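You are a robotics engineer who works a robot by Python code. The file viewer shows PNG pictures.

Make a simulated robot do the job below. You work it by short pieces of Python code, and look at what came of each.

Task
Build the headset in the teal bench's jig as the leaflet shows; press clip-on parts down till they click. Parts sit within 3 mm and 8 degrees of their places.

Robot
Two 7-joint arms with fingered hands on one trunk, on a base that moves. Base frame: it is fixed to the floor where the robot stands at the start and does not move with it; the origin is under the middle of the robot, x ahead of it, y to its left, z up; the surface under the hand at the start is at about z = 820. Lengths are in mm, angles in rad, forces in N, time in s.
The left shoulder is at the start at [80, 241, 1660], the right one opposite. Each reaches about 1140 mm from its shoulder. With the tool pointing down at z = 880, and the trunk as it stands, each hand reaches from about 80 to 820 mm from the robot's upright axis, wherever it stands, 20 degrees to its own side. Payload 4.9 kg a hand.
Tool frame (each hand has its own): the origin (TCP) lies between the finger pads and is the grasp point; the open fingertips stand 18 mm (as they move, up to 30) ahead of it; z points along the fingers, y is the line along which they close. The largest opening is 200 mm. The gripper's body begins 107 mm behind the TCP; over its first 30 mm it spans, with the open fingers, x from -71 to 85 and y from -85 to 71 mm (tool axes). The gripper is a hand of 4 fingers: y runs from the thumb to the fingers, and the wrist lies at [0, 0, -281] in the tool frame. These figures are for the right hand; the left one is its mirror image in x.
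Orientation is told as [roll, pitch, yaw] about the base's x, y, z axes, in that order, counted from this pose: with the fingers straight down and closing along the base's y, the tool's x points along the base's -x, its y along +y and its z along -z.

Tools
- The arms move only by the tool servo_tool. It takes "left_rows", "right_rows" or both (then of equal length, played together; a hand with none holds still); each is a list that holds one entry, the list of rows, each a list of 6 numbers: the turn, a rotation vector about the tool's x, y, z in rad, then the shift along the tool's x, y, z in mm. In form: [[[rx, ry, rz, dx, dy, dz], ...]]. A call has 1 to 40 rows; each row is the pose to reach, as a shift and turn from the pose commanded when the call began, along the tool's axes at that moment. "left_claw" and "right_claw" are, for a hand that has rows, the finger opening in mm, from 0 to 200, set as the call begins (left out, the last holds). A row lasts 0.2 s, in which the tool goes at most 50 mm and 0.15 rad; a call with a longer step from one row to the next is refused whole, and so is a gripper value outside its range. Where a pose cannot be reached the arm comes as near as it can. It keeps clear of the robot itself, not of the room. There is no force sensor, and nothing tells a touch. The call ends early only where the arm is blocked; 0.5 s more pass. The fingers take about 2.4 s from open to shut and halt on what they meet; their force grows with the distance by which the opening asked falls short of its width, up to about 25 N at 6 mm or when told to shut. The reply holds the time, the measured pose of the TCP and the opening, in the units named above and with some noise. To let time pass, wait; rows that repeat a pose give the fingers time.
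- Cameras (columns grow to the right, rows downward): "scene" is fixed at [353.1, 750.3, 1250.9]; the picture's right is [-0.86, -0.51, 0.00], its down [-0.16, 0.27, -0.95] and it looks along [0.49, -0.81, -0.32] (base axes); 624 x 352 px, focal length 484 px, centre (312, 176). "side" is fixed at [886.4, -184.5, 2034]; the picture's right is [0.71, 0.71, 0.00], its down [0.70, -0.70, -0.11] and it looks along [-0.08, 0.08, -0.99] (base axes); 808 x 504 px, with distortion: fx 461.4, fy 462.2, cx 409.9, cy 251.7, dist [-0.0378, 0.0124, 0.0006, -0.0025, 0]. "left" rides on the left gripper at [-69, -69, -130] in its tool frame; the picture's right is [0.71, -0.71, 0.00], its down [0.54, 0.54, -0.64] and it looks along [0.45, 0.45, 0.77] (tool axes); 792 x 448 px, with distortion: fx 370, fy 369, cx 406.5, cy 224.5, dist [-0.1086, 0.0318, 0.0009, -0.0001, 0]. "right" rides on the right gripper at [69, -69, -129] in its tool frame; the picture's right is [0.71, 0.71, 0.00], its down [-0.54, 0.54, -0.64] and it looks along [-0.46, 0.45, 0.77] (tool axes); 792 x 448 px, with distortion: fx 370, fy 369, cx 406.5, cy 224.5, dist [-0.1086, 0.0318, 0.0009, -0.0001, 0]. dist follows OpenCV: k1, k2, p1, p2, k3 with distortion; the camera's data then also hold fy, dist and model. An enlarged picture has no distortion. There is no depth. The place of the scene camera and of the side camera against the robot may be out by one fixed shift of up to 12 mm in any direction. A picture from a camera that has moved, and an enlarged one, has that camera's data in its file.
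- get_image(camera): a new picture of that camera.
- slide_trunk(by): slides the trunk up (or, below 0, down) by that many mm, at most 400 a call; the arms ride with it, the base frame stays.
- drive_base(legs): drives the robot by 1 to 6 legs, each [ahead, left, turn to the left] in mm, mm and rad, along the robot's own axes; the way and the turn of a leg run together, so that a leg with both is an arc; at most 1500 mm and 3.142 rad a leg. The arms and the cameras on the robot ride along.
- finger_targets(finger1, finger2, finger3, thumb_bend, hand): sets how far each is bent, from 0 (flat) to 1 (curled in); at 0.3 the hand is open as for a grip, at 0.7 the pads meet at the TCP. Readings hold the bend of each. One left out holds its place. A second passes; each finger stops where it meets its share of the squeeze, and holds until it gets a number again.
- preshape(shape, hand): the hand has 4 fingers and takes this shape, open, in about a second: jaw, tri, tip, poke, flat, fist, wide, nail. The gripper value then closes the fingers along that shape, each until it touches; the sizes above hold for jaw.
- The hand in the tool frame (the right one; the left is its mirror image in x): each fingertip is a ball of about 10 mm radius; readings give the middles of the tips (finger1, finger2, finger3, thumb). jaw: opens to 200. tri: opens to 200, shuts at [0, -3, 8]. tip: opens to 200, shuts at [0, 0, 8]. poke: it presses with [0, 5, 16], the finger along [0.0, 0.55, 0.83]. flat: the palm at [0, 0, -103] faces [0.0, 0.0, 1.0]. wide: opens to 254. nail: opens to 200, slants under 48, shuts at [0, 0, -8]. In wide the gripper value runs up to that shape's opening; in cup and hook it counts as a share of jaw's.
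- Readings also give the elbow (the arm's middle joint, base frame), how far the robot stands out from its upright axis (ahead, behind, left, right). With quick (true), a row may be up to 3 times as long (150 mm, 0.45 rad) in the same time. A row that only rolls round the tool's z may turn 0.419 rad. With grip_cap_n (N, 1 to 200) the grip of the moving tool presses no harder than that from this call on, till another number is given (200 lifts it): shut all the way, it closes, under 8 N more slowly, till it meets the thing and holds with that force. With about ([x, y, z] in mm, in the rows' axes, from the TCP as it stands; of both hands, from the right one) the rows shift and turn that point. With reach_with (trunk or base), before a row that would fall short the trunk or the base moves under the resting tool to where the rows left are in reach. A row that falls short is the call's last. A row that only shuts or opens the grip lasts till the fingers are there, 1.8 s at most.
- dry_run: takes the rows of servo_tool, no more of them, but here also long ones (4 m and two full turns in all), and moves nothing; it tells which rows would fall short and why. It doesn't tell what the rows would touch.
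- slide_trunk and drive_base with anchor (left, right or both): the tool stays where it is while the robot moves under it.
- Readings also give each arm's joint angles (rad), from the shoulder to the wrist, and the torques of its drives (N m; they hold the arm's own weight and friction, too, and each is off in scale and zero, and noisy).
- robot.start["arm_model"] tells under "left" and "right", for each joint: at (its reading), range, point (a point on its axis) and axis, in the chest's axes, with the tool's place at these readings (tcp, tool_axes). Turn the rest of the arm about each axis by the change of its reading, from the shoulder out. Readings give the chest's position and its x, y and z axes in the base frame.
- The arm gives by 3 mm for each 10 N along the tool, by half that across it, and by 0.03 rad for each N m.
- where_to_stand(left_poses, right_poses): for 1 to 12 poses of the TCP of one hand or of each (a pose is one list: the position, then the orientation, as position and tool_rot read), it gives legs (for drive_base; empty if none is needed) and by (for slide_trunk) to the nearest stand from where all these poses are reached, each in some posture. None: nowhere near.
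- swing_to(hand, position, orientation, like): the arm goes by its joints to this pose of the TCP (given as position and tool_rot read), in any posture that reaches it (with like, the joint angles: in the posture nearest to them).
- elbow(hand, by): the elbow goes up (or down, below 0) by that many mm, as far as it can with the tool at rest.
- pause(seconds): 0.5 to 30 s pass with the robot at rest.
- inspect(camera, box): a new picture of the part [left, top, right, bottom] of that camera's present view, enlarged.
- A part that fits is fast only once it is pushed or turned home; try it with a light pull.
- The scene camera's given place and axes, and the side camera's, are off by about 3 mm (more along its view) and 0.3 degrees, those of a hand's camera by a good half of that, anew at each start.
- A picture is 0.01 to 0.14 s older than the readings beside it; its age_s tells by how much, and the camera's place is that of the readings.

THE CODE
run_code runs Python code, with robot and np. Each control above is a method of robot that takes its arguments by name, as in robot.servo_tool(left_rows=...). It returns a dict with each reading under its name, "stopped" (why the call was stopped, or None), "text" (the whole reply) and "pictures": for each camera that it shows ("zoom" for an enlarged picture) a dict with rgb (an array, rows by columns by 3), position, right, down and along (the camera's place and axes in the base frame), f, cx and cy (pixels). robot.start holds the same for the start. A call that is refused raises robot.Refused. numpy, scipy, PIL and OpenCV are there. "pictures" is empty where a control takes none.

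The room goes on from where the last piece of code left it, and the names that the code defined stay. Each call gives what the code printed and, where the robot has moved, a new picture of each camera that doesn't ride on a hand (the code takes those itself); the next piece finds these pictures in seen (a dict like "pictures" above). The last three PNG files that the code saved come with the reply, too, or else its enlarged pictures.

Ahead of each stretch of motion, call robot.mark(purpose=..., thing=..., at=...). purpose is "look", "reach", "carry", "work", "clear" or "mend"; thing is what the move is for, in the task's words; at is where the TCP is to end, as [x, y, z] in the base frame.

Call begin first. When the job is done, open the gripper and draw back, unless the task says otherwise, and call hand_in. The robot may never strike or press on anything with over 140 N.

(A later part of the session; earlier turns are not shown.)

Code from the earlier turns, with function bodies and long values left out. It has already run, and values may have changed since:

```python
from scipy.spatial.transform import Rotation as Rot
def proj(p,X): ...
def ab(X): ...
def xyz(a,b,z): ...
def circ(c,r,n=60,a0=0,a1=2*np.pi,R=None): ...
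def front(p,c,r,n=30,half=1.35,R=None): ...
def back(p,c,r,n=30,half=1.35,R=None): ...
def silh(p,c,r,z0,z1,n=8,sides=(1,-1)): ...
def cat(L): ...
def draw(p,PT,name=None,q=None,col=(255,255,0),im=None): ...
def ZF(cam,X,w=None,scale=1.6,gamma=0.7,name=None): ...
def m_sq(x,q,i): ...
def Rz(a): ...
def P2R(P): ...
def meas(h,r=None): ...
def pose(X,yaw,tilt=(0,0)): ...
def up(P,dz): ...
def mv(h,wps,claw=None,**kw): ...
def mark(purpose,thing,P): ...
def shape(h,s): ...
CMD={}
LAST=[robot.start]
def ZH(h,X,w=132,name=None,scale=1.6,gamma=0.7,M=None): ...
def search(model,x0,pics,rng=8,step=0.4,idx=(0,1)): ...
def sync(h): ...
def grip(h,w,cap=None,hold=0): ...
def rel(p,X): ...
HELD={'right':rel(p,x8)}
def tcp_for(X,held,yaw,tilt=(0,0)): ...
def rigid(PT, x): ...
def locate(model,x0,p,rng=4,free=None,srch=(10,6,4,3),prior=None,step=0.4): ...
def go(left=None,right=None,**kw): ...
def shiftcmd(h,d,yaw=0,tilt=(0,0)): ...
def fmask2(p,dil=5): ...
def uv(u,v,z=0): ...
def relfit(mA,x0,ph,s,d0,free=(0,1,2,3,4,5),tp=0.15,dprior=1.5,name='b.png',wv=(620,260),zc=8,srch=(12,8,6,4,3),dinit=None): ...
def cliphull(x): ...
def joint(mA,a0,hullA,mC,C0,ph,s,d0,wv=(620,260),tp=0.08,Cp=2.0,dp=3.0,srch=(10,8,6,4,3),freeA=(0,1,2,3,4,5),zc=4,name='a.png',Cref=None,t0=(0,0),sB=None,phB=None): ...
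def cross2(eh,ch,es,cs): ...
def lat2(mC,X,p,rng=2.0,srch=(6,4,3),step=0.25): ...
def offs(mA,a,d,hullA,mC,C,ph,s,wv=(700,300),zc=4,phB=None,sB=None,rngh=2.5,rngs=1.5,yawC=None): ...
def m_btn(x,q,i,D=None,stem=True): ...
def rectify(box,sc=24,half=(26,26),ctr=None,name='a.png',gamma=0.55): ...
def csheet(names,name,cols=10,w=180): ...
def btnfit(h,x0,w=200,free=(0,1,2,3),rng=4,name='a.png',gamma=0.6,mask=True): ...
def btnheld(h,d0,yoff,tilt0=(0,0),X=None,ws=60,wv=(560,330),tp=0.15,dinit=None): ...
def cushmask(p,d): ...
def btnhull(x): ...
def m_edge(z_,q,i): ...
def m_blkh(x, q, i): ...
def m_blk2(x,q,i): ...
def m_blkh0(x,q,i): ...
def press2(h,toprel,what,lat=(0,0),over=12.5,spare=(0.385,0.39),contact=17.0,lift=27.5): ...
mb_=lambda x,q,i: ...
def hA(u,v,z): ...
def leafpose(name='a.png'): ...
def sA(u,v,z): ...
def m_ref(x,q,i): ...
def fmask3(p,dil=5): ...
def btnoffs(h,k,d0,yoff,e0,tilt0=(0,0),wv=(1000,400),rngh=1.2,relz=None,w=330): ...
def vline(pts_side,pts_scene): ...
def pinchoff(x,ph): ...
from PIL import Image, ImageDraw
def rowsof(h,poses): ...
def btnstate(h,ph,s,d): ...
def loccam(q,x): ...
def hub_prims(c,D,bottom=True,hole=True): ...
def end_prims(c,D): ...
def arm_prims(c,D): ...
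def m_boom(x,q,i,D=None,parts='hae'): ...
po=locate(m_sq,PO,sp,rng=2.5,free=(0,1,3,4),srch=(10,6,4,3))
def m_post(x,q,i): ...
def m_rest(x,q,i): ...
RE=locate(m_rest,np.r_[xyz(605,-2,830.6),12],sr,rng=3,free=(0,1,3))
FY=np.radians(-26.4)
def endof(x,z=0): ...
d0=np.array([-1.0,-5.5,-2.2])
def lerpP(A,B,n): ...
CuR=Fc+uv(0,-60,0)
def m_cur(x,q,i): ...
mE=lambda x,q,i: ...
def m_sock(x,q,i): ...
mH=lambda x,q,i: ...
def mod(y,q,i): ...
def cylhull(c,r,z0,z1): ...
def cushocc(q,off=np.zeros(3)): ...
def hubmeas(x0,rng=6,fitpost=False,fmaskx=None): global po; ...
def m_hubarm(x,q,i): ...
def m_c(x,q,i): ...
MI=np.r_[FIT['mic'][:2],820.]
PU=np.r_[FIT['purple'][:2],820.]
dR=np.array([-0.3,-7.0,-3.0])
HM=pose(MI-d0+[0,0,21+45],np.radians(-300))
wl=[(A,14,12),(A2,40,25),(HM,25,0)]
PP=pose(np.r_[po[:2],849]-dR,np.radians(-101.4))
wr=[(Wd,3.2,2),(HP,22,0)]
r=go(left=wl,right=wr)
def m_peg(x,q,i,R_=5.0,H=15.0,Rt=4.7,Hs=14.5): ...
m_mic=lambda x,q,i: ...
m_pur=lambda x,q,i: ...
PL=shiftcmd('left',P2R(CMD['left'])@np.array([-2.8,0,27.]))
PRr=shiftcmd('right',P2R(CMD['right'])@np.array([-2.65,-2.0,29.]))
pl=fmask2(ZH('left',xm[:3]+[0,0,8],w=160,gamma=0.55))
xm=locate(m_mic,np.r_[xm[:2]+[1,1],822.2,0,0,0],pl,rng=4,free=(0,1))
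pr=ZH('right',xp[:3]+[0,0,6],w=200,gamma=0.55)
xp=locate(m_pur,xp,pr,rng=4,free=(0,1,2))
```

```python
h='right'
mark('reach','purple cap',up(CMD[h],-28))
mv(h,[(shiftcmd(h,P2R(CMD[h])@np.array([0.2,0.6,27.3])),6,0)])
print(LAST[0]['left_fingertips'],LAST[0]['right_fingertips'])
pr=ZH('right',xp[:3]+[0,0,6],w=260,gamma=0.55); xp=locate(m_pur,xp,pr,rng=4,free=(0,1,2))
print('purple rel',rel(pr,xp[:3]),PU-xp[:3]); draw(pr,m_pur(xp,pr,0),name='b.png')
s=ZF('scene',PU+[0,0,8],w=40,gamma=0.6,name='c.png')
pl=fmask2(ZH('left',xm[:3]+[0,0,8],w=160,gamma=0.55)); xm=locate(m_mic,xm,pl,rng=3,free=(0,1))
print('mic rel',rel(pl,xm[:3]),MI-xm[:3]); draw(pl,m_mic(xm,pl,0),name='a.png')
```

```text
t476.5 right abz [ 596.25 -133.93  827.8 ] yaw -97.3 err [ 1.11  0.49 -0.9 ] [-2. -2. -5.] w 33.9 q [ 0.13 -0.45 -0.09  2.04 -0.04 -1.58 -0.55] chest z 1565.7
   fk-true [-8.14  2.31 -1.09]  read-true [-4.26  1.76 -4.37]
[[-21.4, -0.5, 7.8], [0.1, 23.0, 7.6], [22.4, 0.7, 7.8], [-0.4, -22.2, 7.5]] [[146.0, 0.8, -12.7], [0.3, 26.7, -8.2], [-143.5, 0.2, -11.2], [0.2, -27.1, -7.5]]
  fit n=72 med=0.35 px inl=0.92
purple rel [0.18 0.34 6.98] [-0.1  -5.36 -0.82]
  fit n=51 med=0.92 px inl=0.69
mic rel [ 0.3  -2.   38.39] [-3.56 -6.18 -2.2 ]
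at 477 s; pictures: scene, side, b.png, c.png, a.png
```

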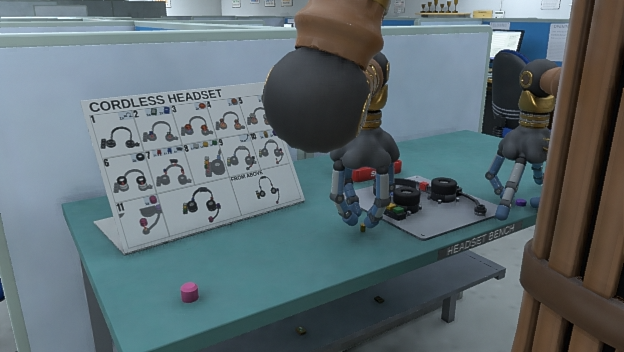

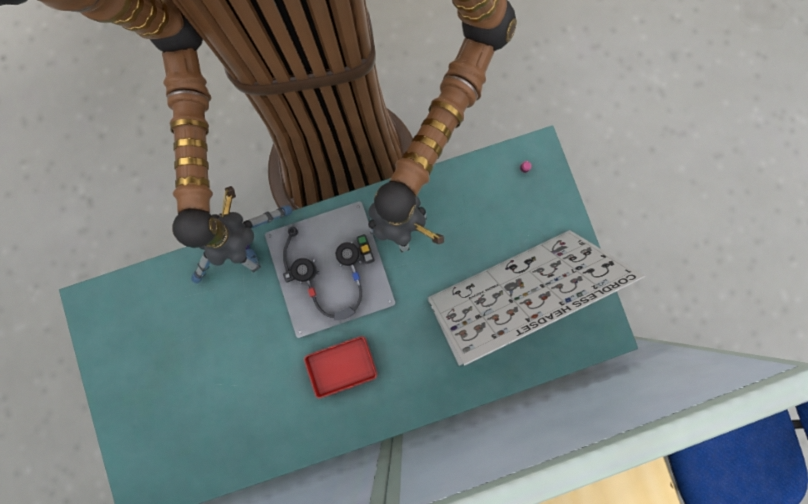

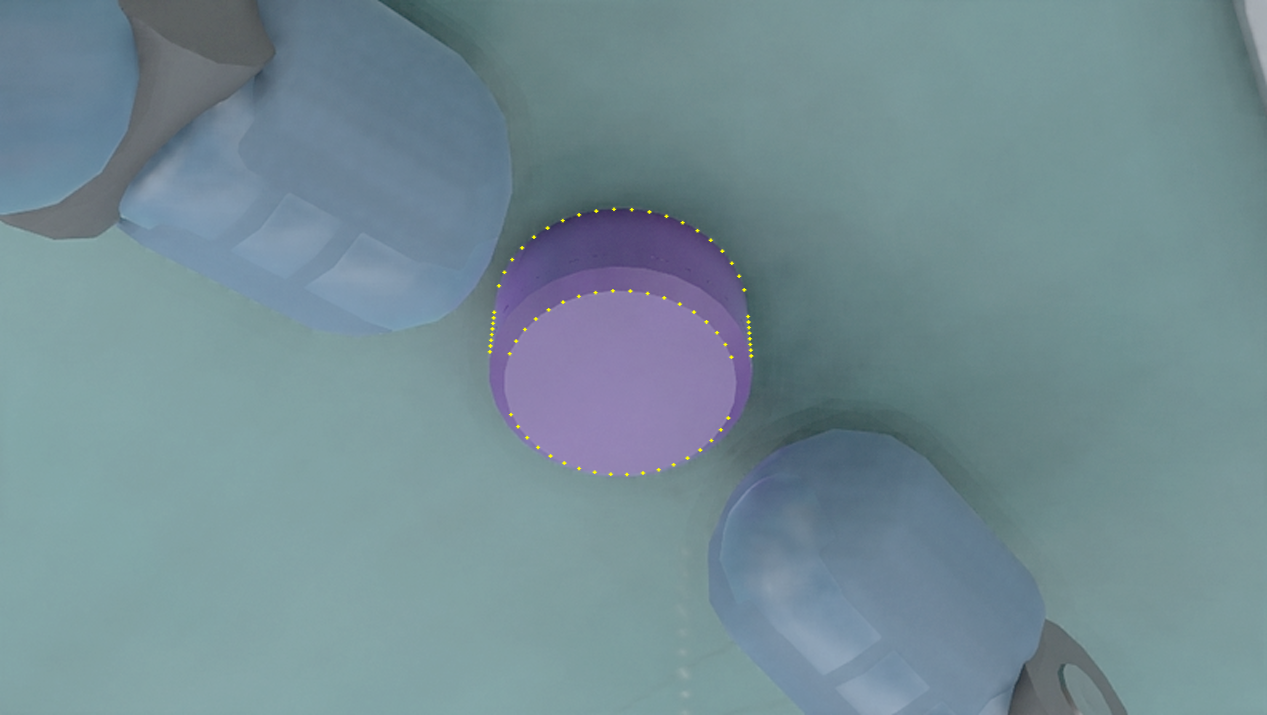

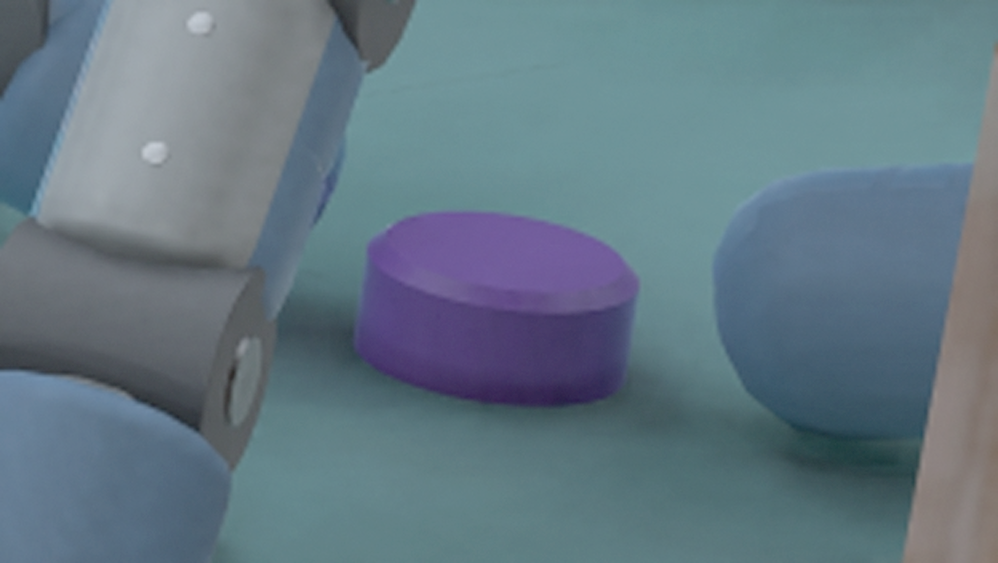

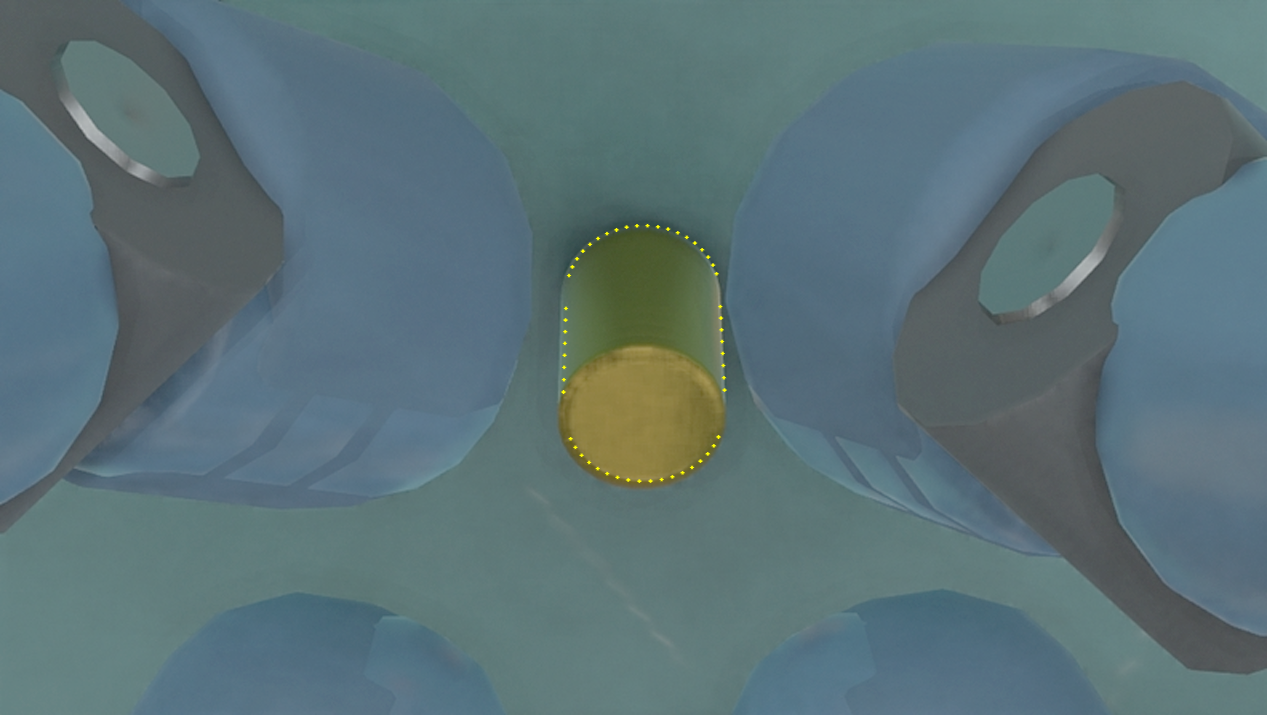

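```python
PL=shiftcmd('left',P2R(CMD['left'])@np.array([0.3,-1.8,15.8]))
PRr=shiftcmd('right',P2R(CMD['right'])@np.array([0,0.3,1.4]))
mark('reach','mic and purple cap',PL)
go(left=[(PL,6,0)],right=[(PRr,2,0)])
pr=ZH('right',xp[:3]+[0,0,6],w=260,gamma=0.55); xp=locate(m_pur,xp,pr,rng=3,free=(0,1,2))
print('purple rel',rel(pr,xp[:3]),PU-xp[:3])
s=ZF('scene',PU+[0,0,8],w=40,gamma=0.6,name='c.png')
m_mic=lambda x,q,i: m_peg(x,q,i,5.15,15.2,5.0,14.7)
pl=fmask2(ZH('left',xm[:3]+[0,0,8],w=160,gamma=0.55)); xm=locate(m_mic,xm,pl,rng=3,free=(0,1,2))
print('mic rel',rel(pl,xm[:3]),MI-xm[:3]); draw(pl,m_mic(xm,pl,0),name='a.png')
s=ZF('scene',MI+[0,0,8],w=44,gamma=0.6,name='b.png')
```

```text
t477.5 left abz [684.83 265.67 846.4 ] yaw -299.9 err [ 1.8  -2.02  1.  ] [1. 5. 2.] w 25.7 q [-1.16 -0.5   0.57  2.03  0.26 -1.6  -2.39] chest z 1565.7
t477.5 right abz [ 597.1  -134.07  825.4 ] yaw -97.3 err [ 1.51  0.03 -1.9 ] [-2. -3. -5.] w 33.9 q [ 0.13 -0.45 -0.09  2.03 -0.04 -1.58 -0.54] chest z 1565.7
   fk-true [-3.11 -0.78  1.71]  read-true [ 1.77 -1.59  0.5 ]
   fk-true [-6.79  1.74 -2.15]  read-true [-3.69  1.53 -5.37]
  fit n=72 med=0.30 px inl=0.93
purple rel [ 1.02 -0.88  4.8 ] [ 0.31 -5.85 -0.6 ]
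  fit n=54 med=0.37 px inl=0.85
mic rel [ 1.95  2.93 26.58] [-1.96 -4.54  0.17]
at 478 s; pictures: scene, side, c.png, a.png, b.png
```

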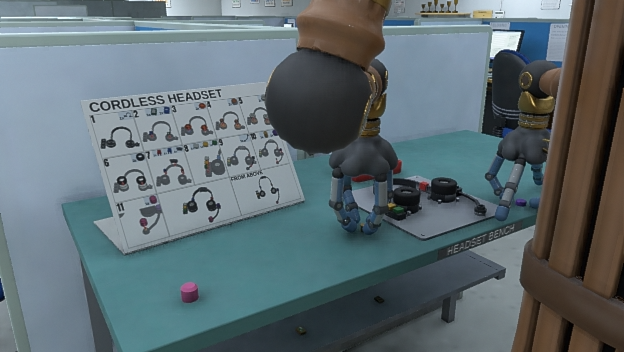

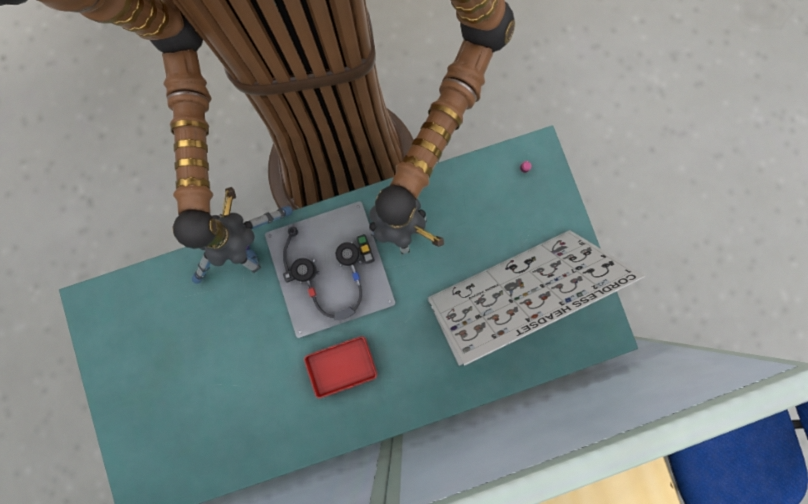

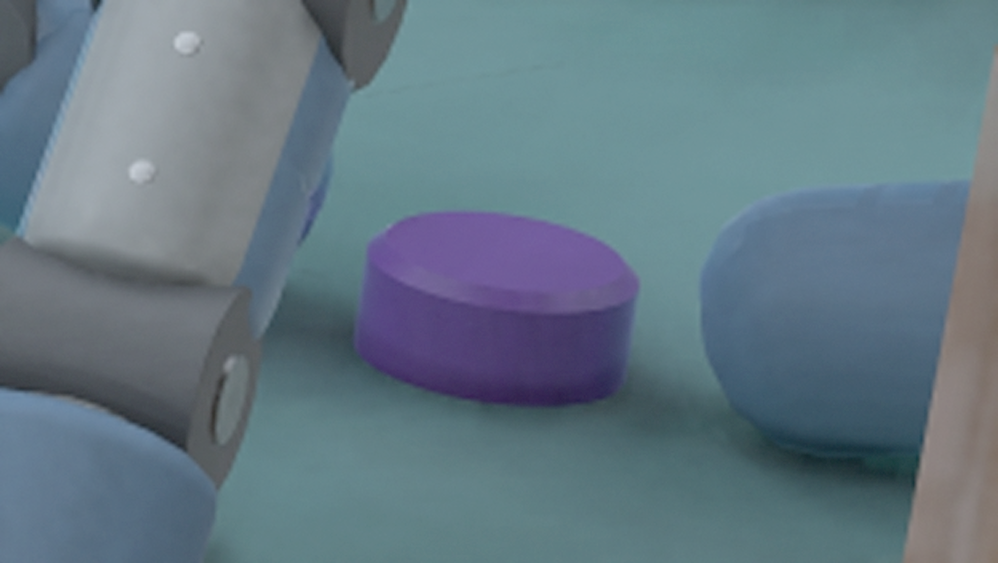

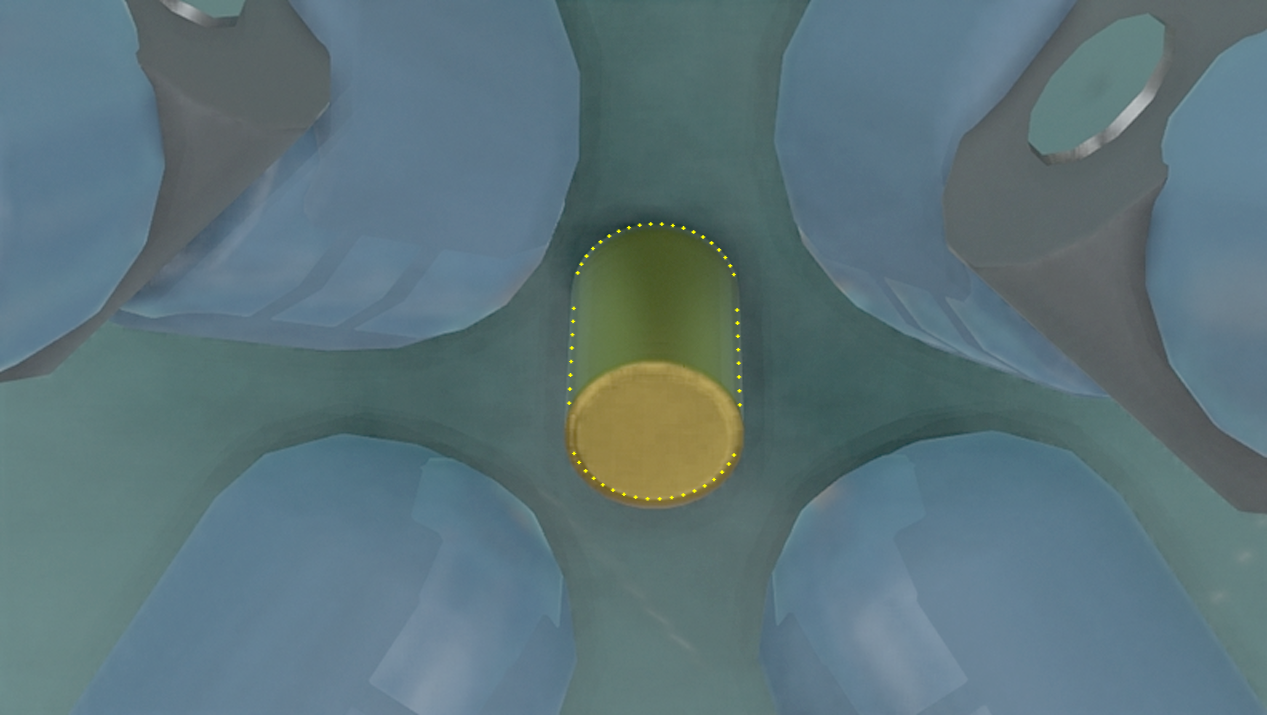

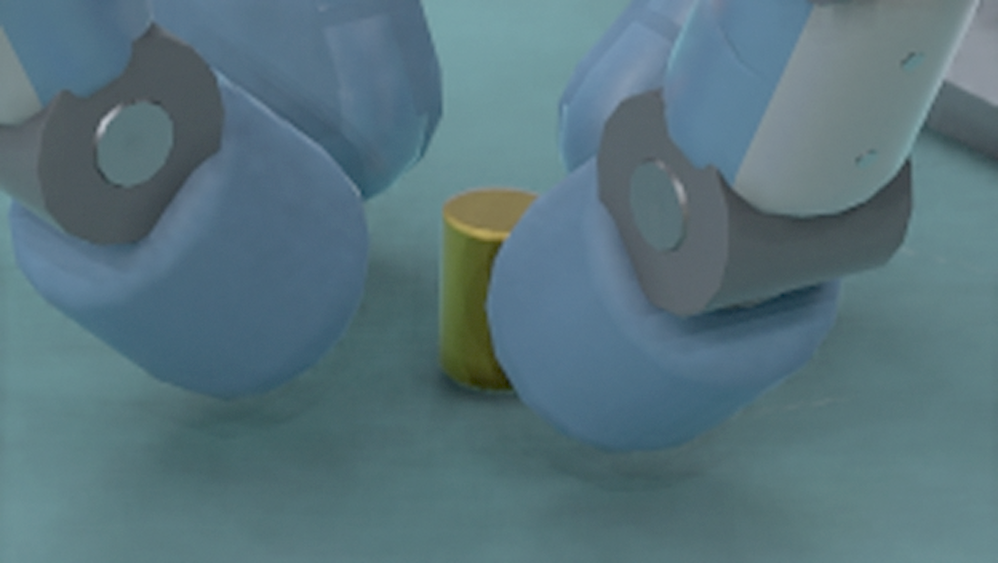

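```python
def m_mictop(x,q,i):
    c=dict(position=np.array(q['position'])-x[:3]); return rigid(back(c,np.array([0,0,14.75]),5.1,30,1.75),np.r_[x[:3],0,0,0])
xt=locate(m_mictop,np.r_[xm[:2],822.2,0,0,0],pl,rng=3,free=(0,1),srch=(8,5,3)); print(rel(pl,xt[:3]))
xt2=locate(m_mictop,xt,pl,rng=0.4,free=(0,1,2),srch=(8,5,3)); print(rel(pl,xt2[:3]))
xs=lat2(m_mic,np.r_[MI,0,0,0],fmask2(s,3),rng=1.5); print(xs[:3]-MI)
M=pl['M']; R=P2R(M); dd=xs[:3]-xt[:3]
im=Image.fromarray(draw(s,m_mic(xs,s,1))); dr=ImageDraw.Draw(im)
for tip in LAST[0]['left_fingertips']:
    tip=np.array(tip); o_=np.r_[tip[:2]/np.linalg.norm(tip[:2])*2.2,1.8]
    Cw=M[:3]+R@(tip+o_)+dd; c=proj(s,Cw[None])[0]; mm=np.linalg.norm(proj(s,(Cw+np.array(s['right']))[None])[0]-c)
    for rr in (0.3,11.3): dr.ellipse([c[0]-rr*mm,c[1]-rr*mm,c[0]+rr*mm,c[1]+rr*mm],outline=(255,0,0))
im.save('b.png'); draw(pl,m_mictop(xt,pl,0),name='a.png')
```

```text
fit n=28 med=0.43 px inl=0.82
[ 0.76  1.94 24.21]
  fit n=28 med=0.35 px inl=0.79
[ 1.22  2.38 25.07]
  fit n=34 med=0.66 px inl=0.88
[-0.21 -0.18  0.14]
at 478 s; pictures: b.png, a.png
```

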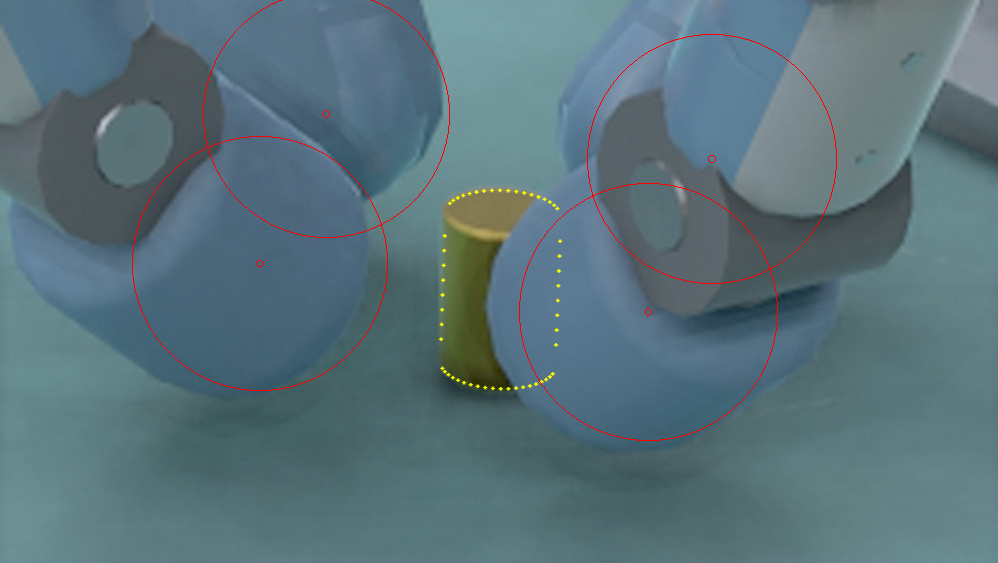

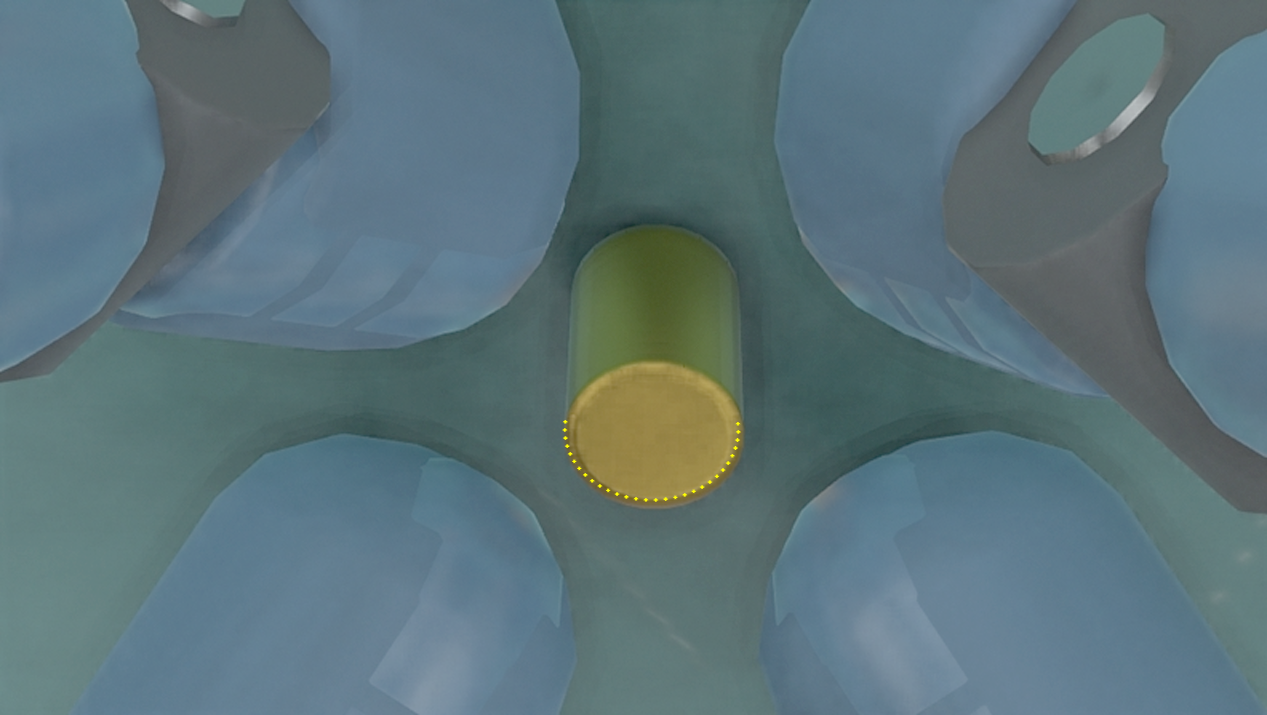

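```python
h='right'
r=grip(h,0,cap=5)
mark('carry','purple cap',PP)
PL=shiftcmd('left',P2R(CMD['left'])@np.array([1.8,3.0,2.2]))
go(left=[(PL,2.5,0)],right=[(up(CMD[h],22),8,0)])
print(LAST[0]['right_fingertips'])
pr=ZH('right',xp[:3]+[0,0,26],w=260,gamma=0.55,name='c.png')
pl=fmask2(ZH('left',xm[:3]+[0,0,8],w=160,gamma=0.55,name='a.png'))
s=ZF('scene',MI+[0,0,8],w=44,gamma=0.6,name='b.png')
```

```text
t479.0 right abz [ 597.23 -133.44  826.4 ] yaw -97.3 err [ 1.91  0.53 -0.9 ] [-2. -3. -5.] w 18.9 q [ 0.13 -0.45 -0.09  2.03 -0.04 -1.58 -0.54] chest z 1565.7
   fk-true [-8.24  2.24 -1.75]  read-true [-3.55  2.15 -4.37]
[[132.2, 0.2, -2.9], [0.3, 18.8, -9.1], [-132.8, 0.2, -3.3], [0.0, -17.4, -8.0]]
t480.1 left abz [681.02 264.79 841.7 ] yaw -299.9 err [ 1.5  -1.06 -1.5 ] [-0.  4.  2.] w 25.7 q [-1.16 -0.5   0.56  2.02  0.26 -1.59 -2.38] chest z 1565.7
t480.1 right abz [ 599.33 -133.41  848.3 ] yaw -97.3 err [ 3.81 -0.37 -1.  ] [-2. -3. -5.] w 18.5 q [ 0.13 -0.45 -0.09  2.08 -0.04 -1.63 -0.54] chest z 1565.7
   fk-true [-3.41 -1.77  1.04]  read-true [ 1.07 -0.86 -2.  ]
   fk-true [-5.94  1.13 -2.32]  read-true [-1.45  2.19 -4.47]
[[120.5, -0.3, 3.7], [0.3, 18.8, -9.1], [-127.0, 0.4, 0.9], [0.0, -17.4, -8.0]]
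at 480 s; pictures: scene, side, c.png, a.png, b.png
```

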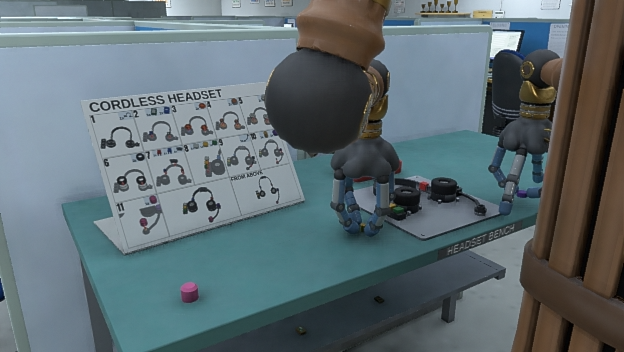

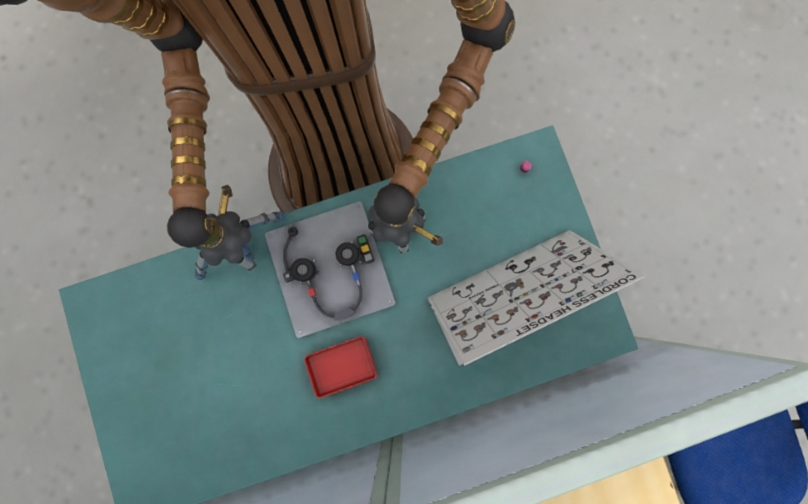

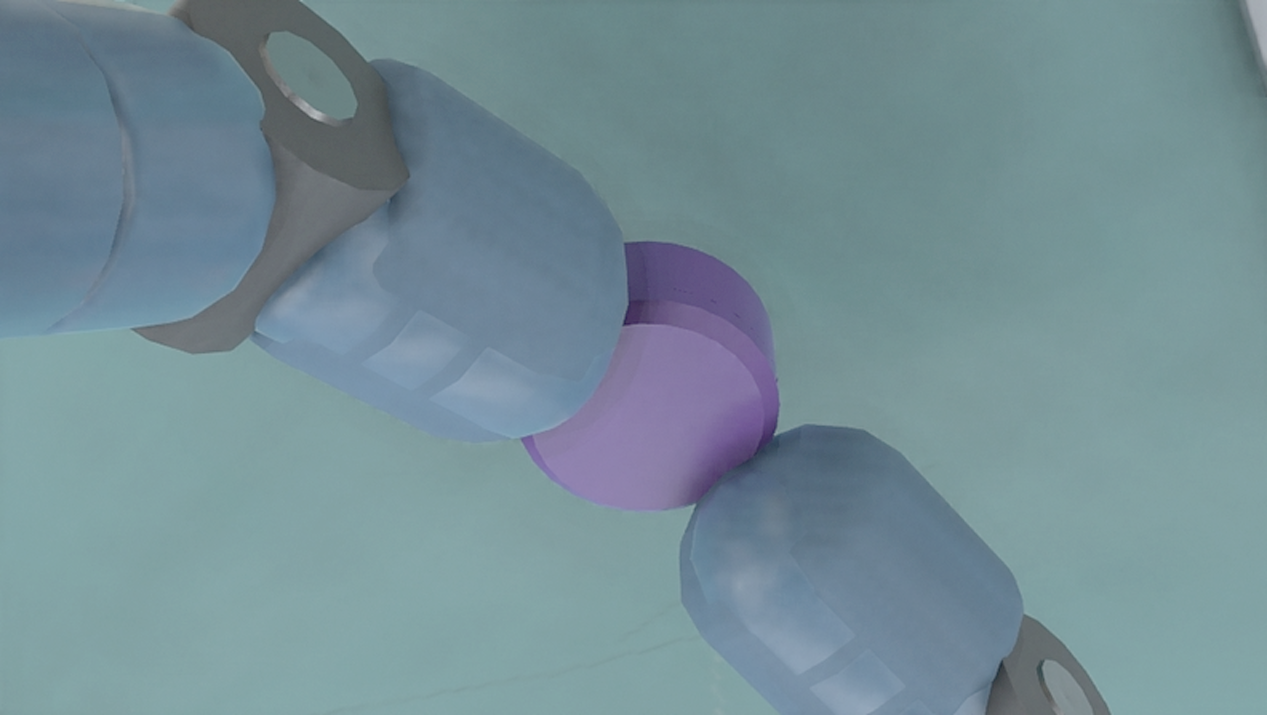

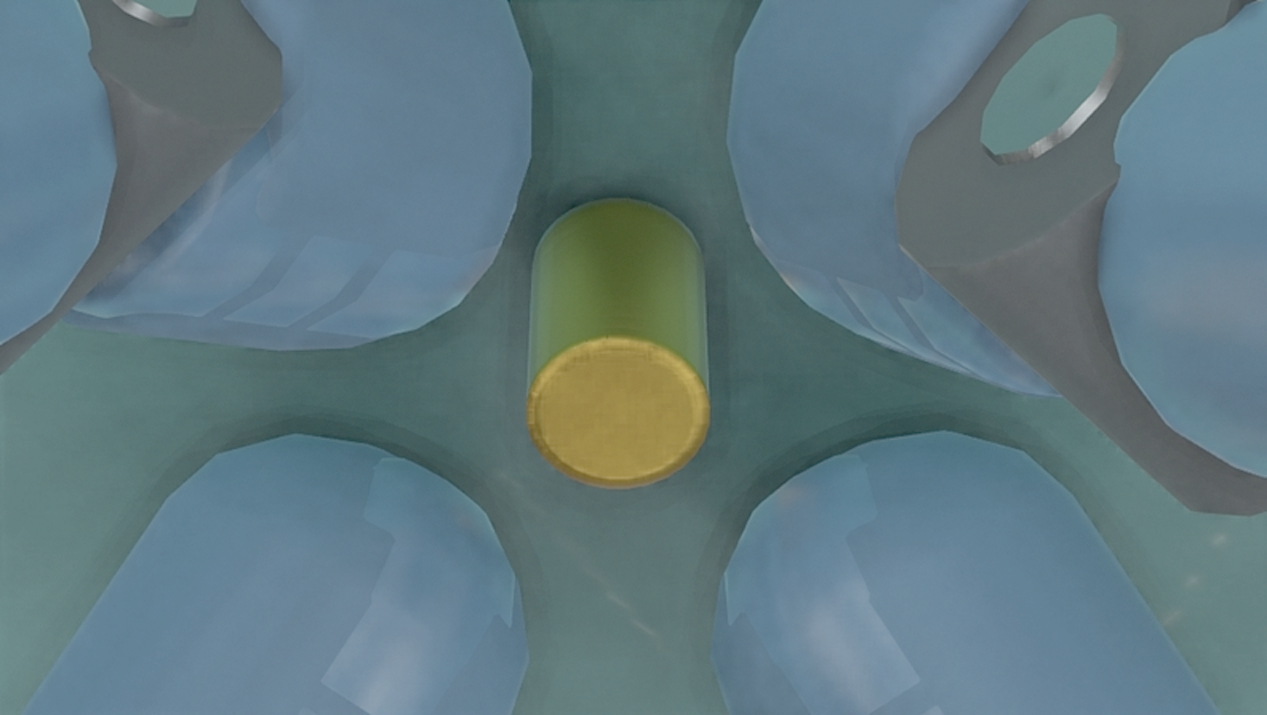

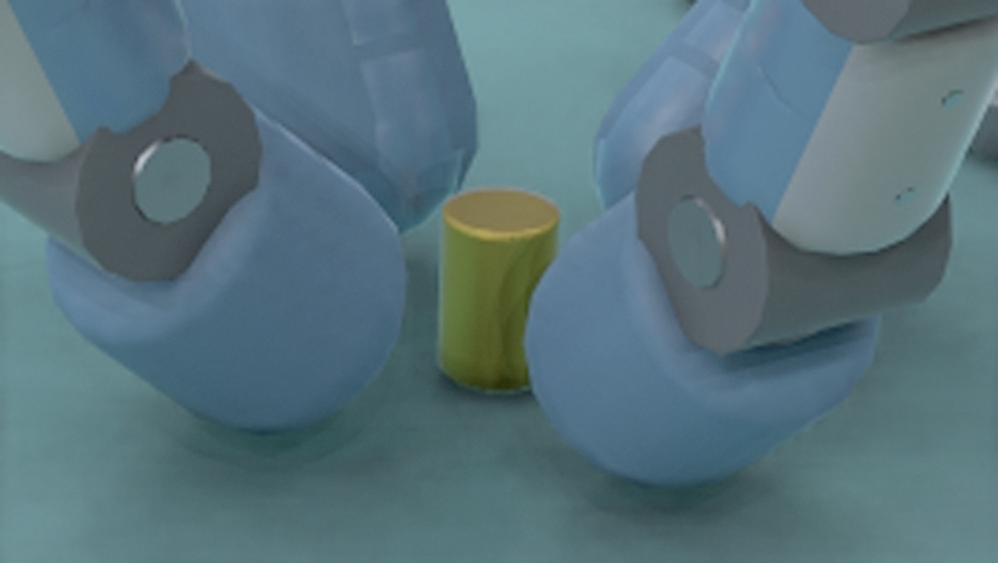

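```python
h='right'
pr=fmask2(pr); s=fmask2(ZF('scene',PU+[0,0,28],w=40,gamma=0.6),3)
x0=xp.copy(); x0[2]+=21.5; x0[:2]=meas(h)[:2]+[0.5,0.5]
x0=search(m_pur,x0,[pr],rng=2.5,step=0.3)
a,dR=relfit(m_pur,x0,pr,s,np.array([0,-5.7,-1.0]),free=(0,1,2,4,5),zc=5,wv=(560,420))
HELD[h]=rel(pr,a[:3])
r=grip('left',0,cap=6)
pl=fmask2(ZH('left',xm[:3]+[0,0,8],w=160,gamma=0.55,name='a.png'))
s=ZF('scene',MI+[0,0,8],w=44,gamma=0.6,name='c.png')
```

```text
fit n=99 med=0.68 px inl=0.81
rel [ 1.   -1.98  4.59] yaw-FY 26.4 tilt about u,v [-1.39  0.24] d [-1.34 -3.72 -2.26]
t481.4 left abz [681.07 264.92 841.7 ] yaw -299.9 err [ 1.6  -0.96 -1.5 ] [1. 5. 2.] w 5.6 q [-1.16 -0.5   0.56  2.02  0.26 -1.59 -2.38] chest z 1565.7
   fk-true [-2.51 -1.16  1.26]  read-true [ 1.12 -0.73 -2.  ]
[[-12.8, 0.0, 7.7], [-0.5, 12.9, 8.6], [12.9, 0.3, 8.0], [-0.8, -13.0, 8.3]]
at 481 s; pictures: scene, side, b.png, a.png, c.png
```

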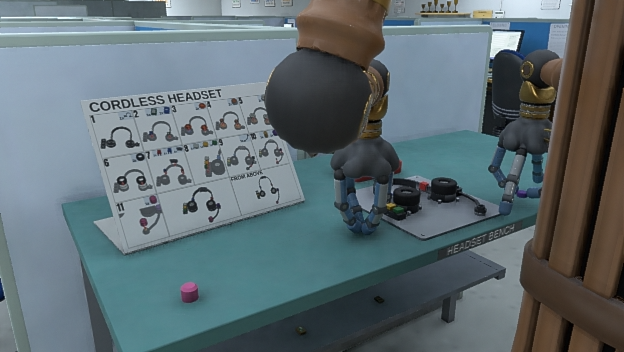

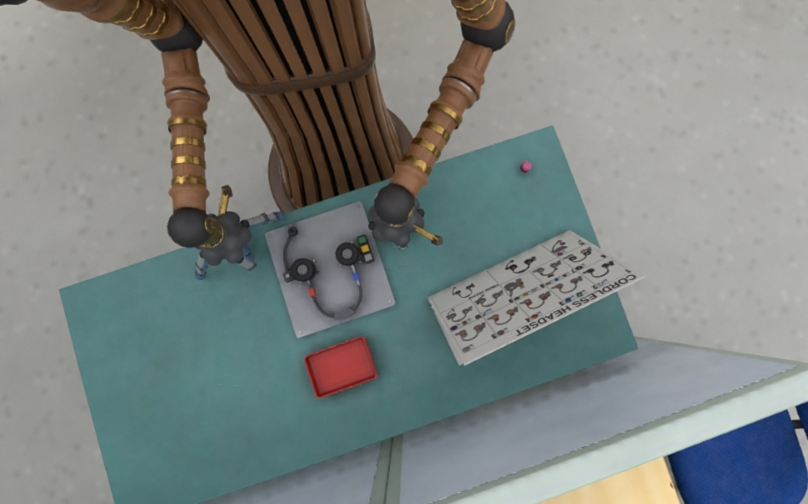

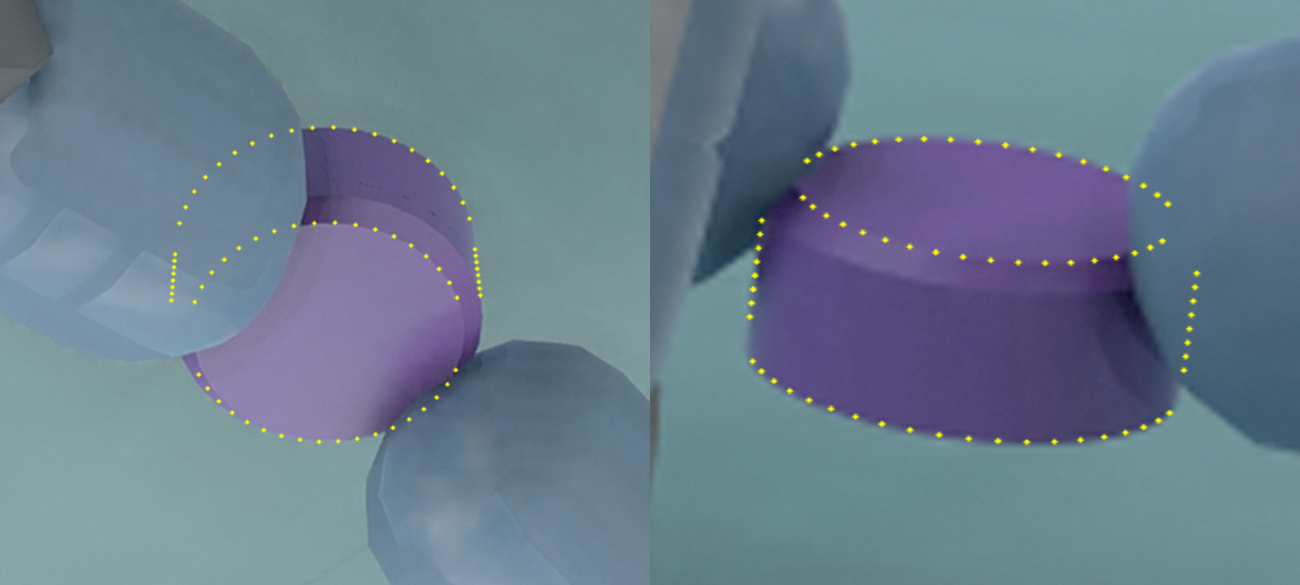

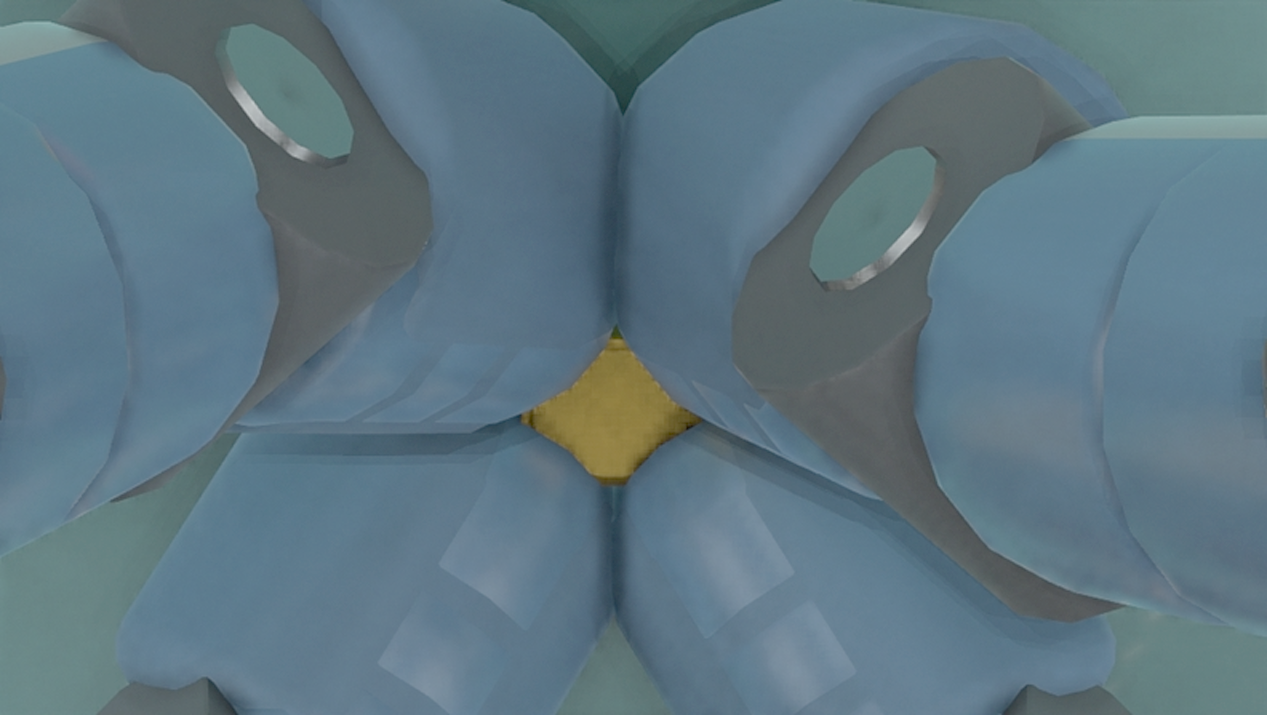

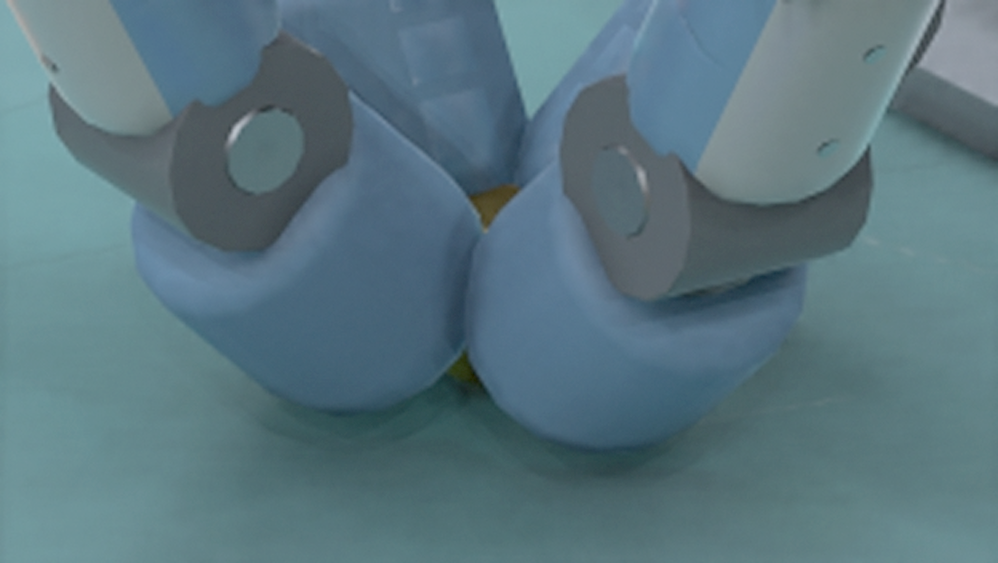

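```python
sp=ZF('side',np.r_[po[:2],845]+uv(-30,30,0),w=90,gamma=0.6,scale=1.8)
po=locate(m_sq,po,sp,rng=2.5,free=(0,1,3),srch=(8,5,3)); print(ab(po[:3]),np.degrees(po[3]))
cR=locate(m_c,np.r_[CuR[:2],865,12.9],sp,rng=2.5,free=(0,1),srch=(4,3)); print(ab(cR[:3]))
SK=locate(lambda x,q,i: cat([circ(x[:3],5.85,24),circ(x[:3],8.94,30)]),np.r_[RE[:2],843.2],sp,rng=3,free=(0,1),srch=(5,3)); print(ab(SK),Rz(FY).T@(SK-RE[:3]),'boom angle',np.degrees(np.arctan2(*(SK-po[:3])[[1,0]])))
FY=np.arctan2(*(cR[:3]-po[:3])[[1,0]])-np.pi/2; print('FY by post-cup',np.degrees(FY))
FY=np.arctan2(*(SK-po[:3])[[1,0]])-np.arctan2(45.3,-108.4); print('FY by boom',np.degrees(FY))
CuR=np.r_[cR[:2],844.]
draw(sp,cat([m_sq(po,sp,0),circ(SK,5.85,24),m_c(cR,sp,0)]),name='a.png')
```

```text
fit n=32 med=0.31 px inl=1.00
[714.15 -48.27 849.98] -25.12310687849198
  fit n=26 med=0.45 px inl=0.73
[713.33  -4.25 865.  ]
  fit n=19 med=0.15 px inl=0.95
[605.04  -4.59 843.2 ] [ 0.65 -1.94 12.6 ] boom angle 131.8370791723637
FY by post-cup -25.276934483199046
FY by boom -25.48303282342825
at 481 s; pictures: a.png
```

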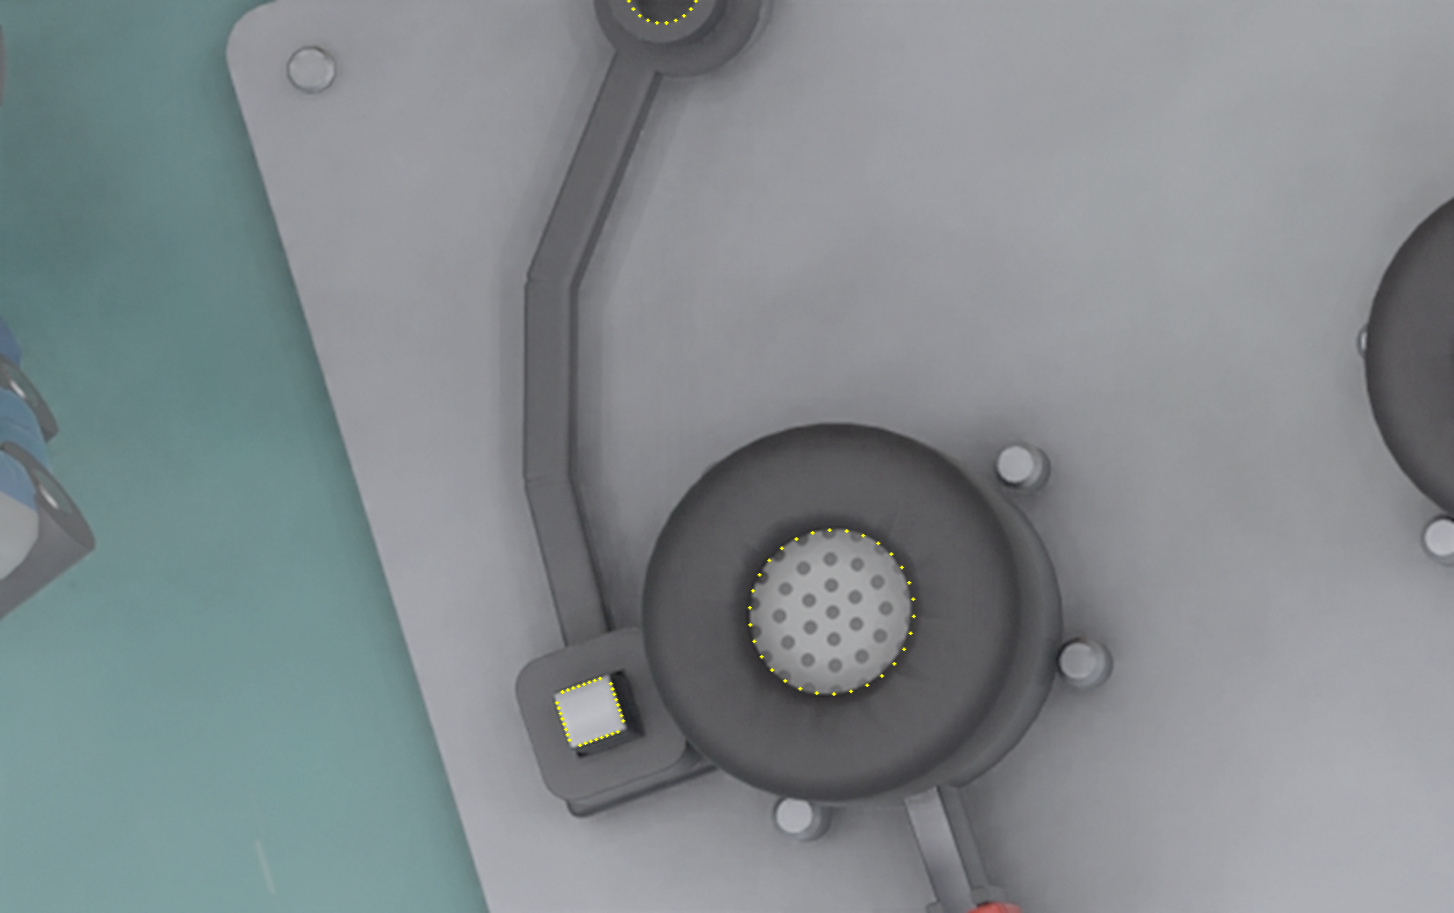

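```python
FY=np.radians(-25.4)
h='right'; sync(h)
dR=np.array([-0.5,-5.5,-2.0])
Pv=tcp_for(np.r_[po[:2],873]+uv(0,-1,0)-dR,HELD[h],FY+np.radians(15-90)); print(ab(Pv[:3]))
W1=pose(xyz(630,-120,880),np.radians(-98))
mark('carry','purple cap',up(Pv,-30))
go(left=[(up(CMD['left'],45),6,0)],right=[(W1,18,15),(Pv,20,0)])
print(LAST[0]['left_fingertips'],LAST[0]['right_fingertips'])
pr=fmask2(ZH(h,np.r_[po[:2],858]-dR,w=300,gamma=0.45,name='a.png'))
s=fmask2(ZF('scene',np.r_[po[:2],860],w=50,gamma=0.5,name='b.png'),3)
sm=ZF('scene',MI+[0,0,50],w=44,gamma=0.6,name='c.png')
```

```text
[714.35 -44.53 879.59]
t483.7 left abz [680.93 264.3  888.  ] yaw -299.9 err [ 1.2  -1.46 -0.2 ] [-2.  5.  2.] w 4.8 q [-1.16 -0.5   0.58  2.13  0.27 -1.7  -2.37] chest z 1564.0
t483.7 right abz [711.08 -45.16 877.4 ] yaw -100.1 err [-3.21  0.89 -2.19] [-3.  2.  5.] w 18.3 q [ 0.07 -0.19 -0.31  1.95 -0.06 -1.77 -0.22] chest z 1564.0
   fk-true [-3.12 -0.51 -0.87]  read-true [ 0.98 -1.35 -0.7 ]
   fk-true [-8.2   2.02 -5.21]  read-true [-4.72  1.57 -6.86]
[[-11.6, -0.1, 9.1], [-0.5, 12.9, 8.6], [12.9, 0.3, 8.0], [-0.5, -12.9, 8.0]] [[120.5, -0.3, 3.7], [0.3, 18.4, -8.6], [-127.0, 0.4, 0.9], [0.0, -17.4, -8.0]]
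at 484 s; pictures: scene, side, a.png, b.png, c.png
```

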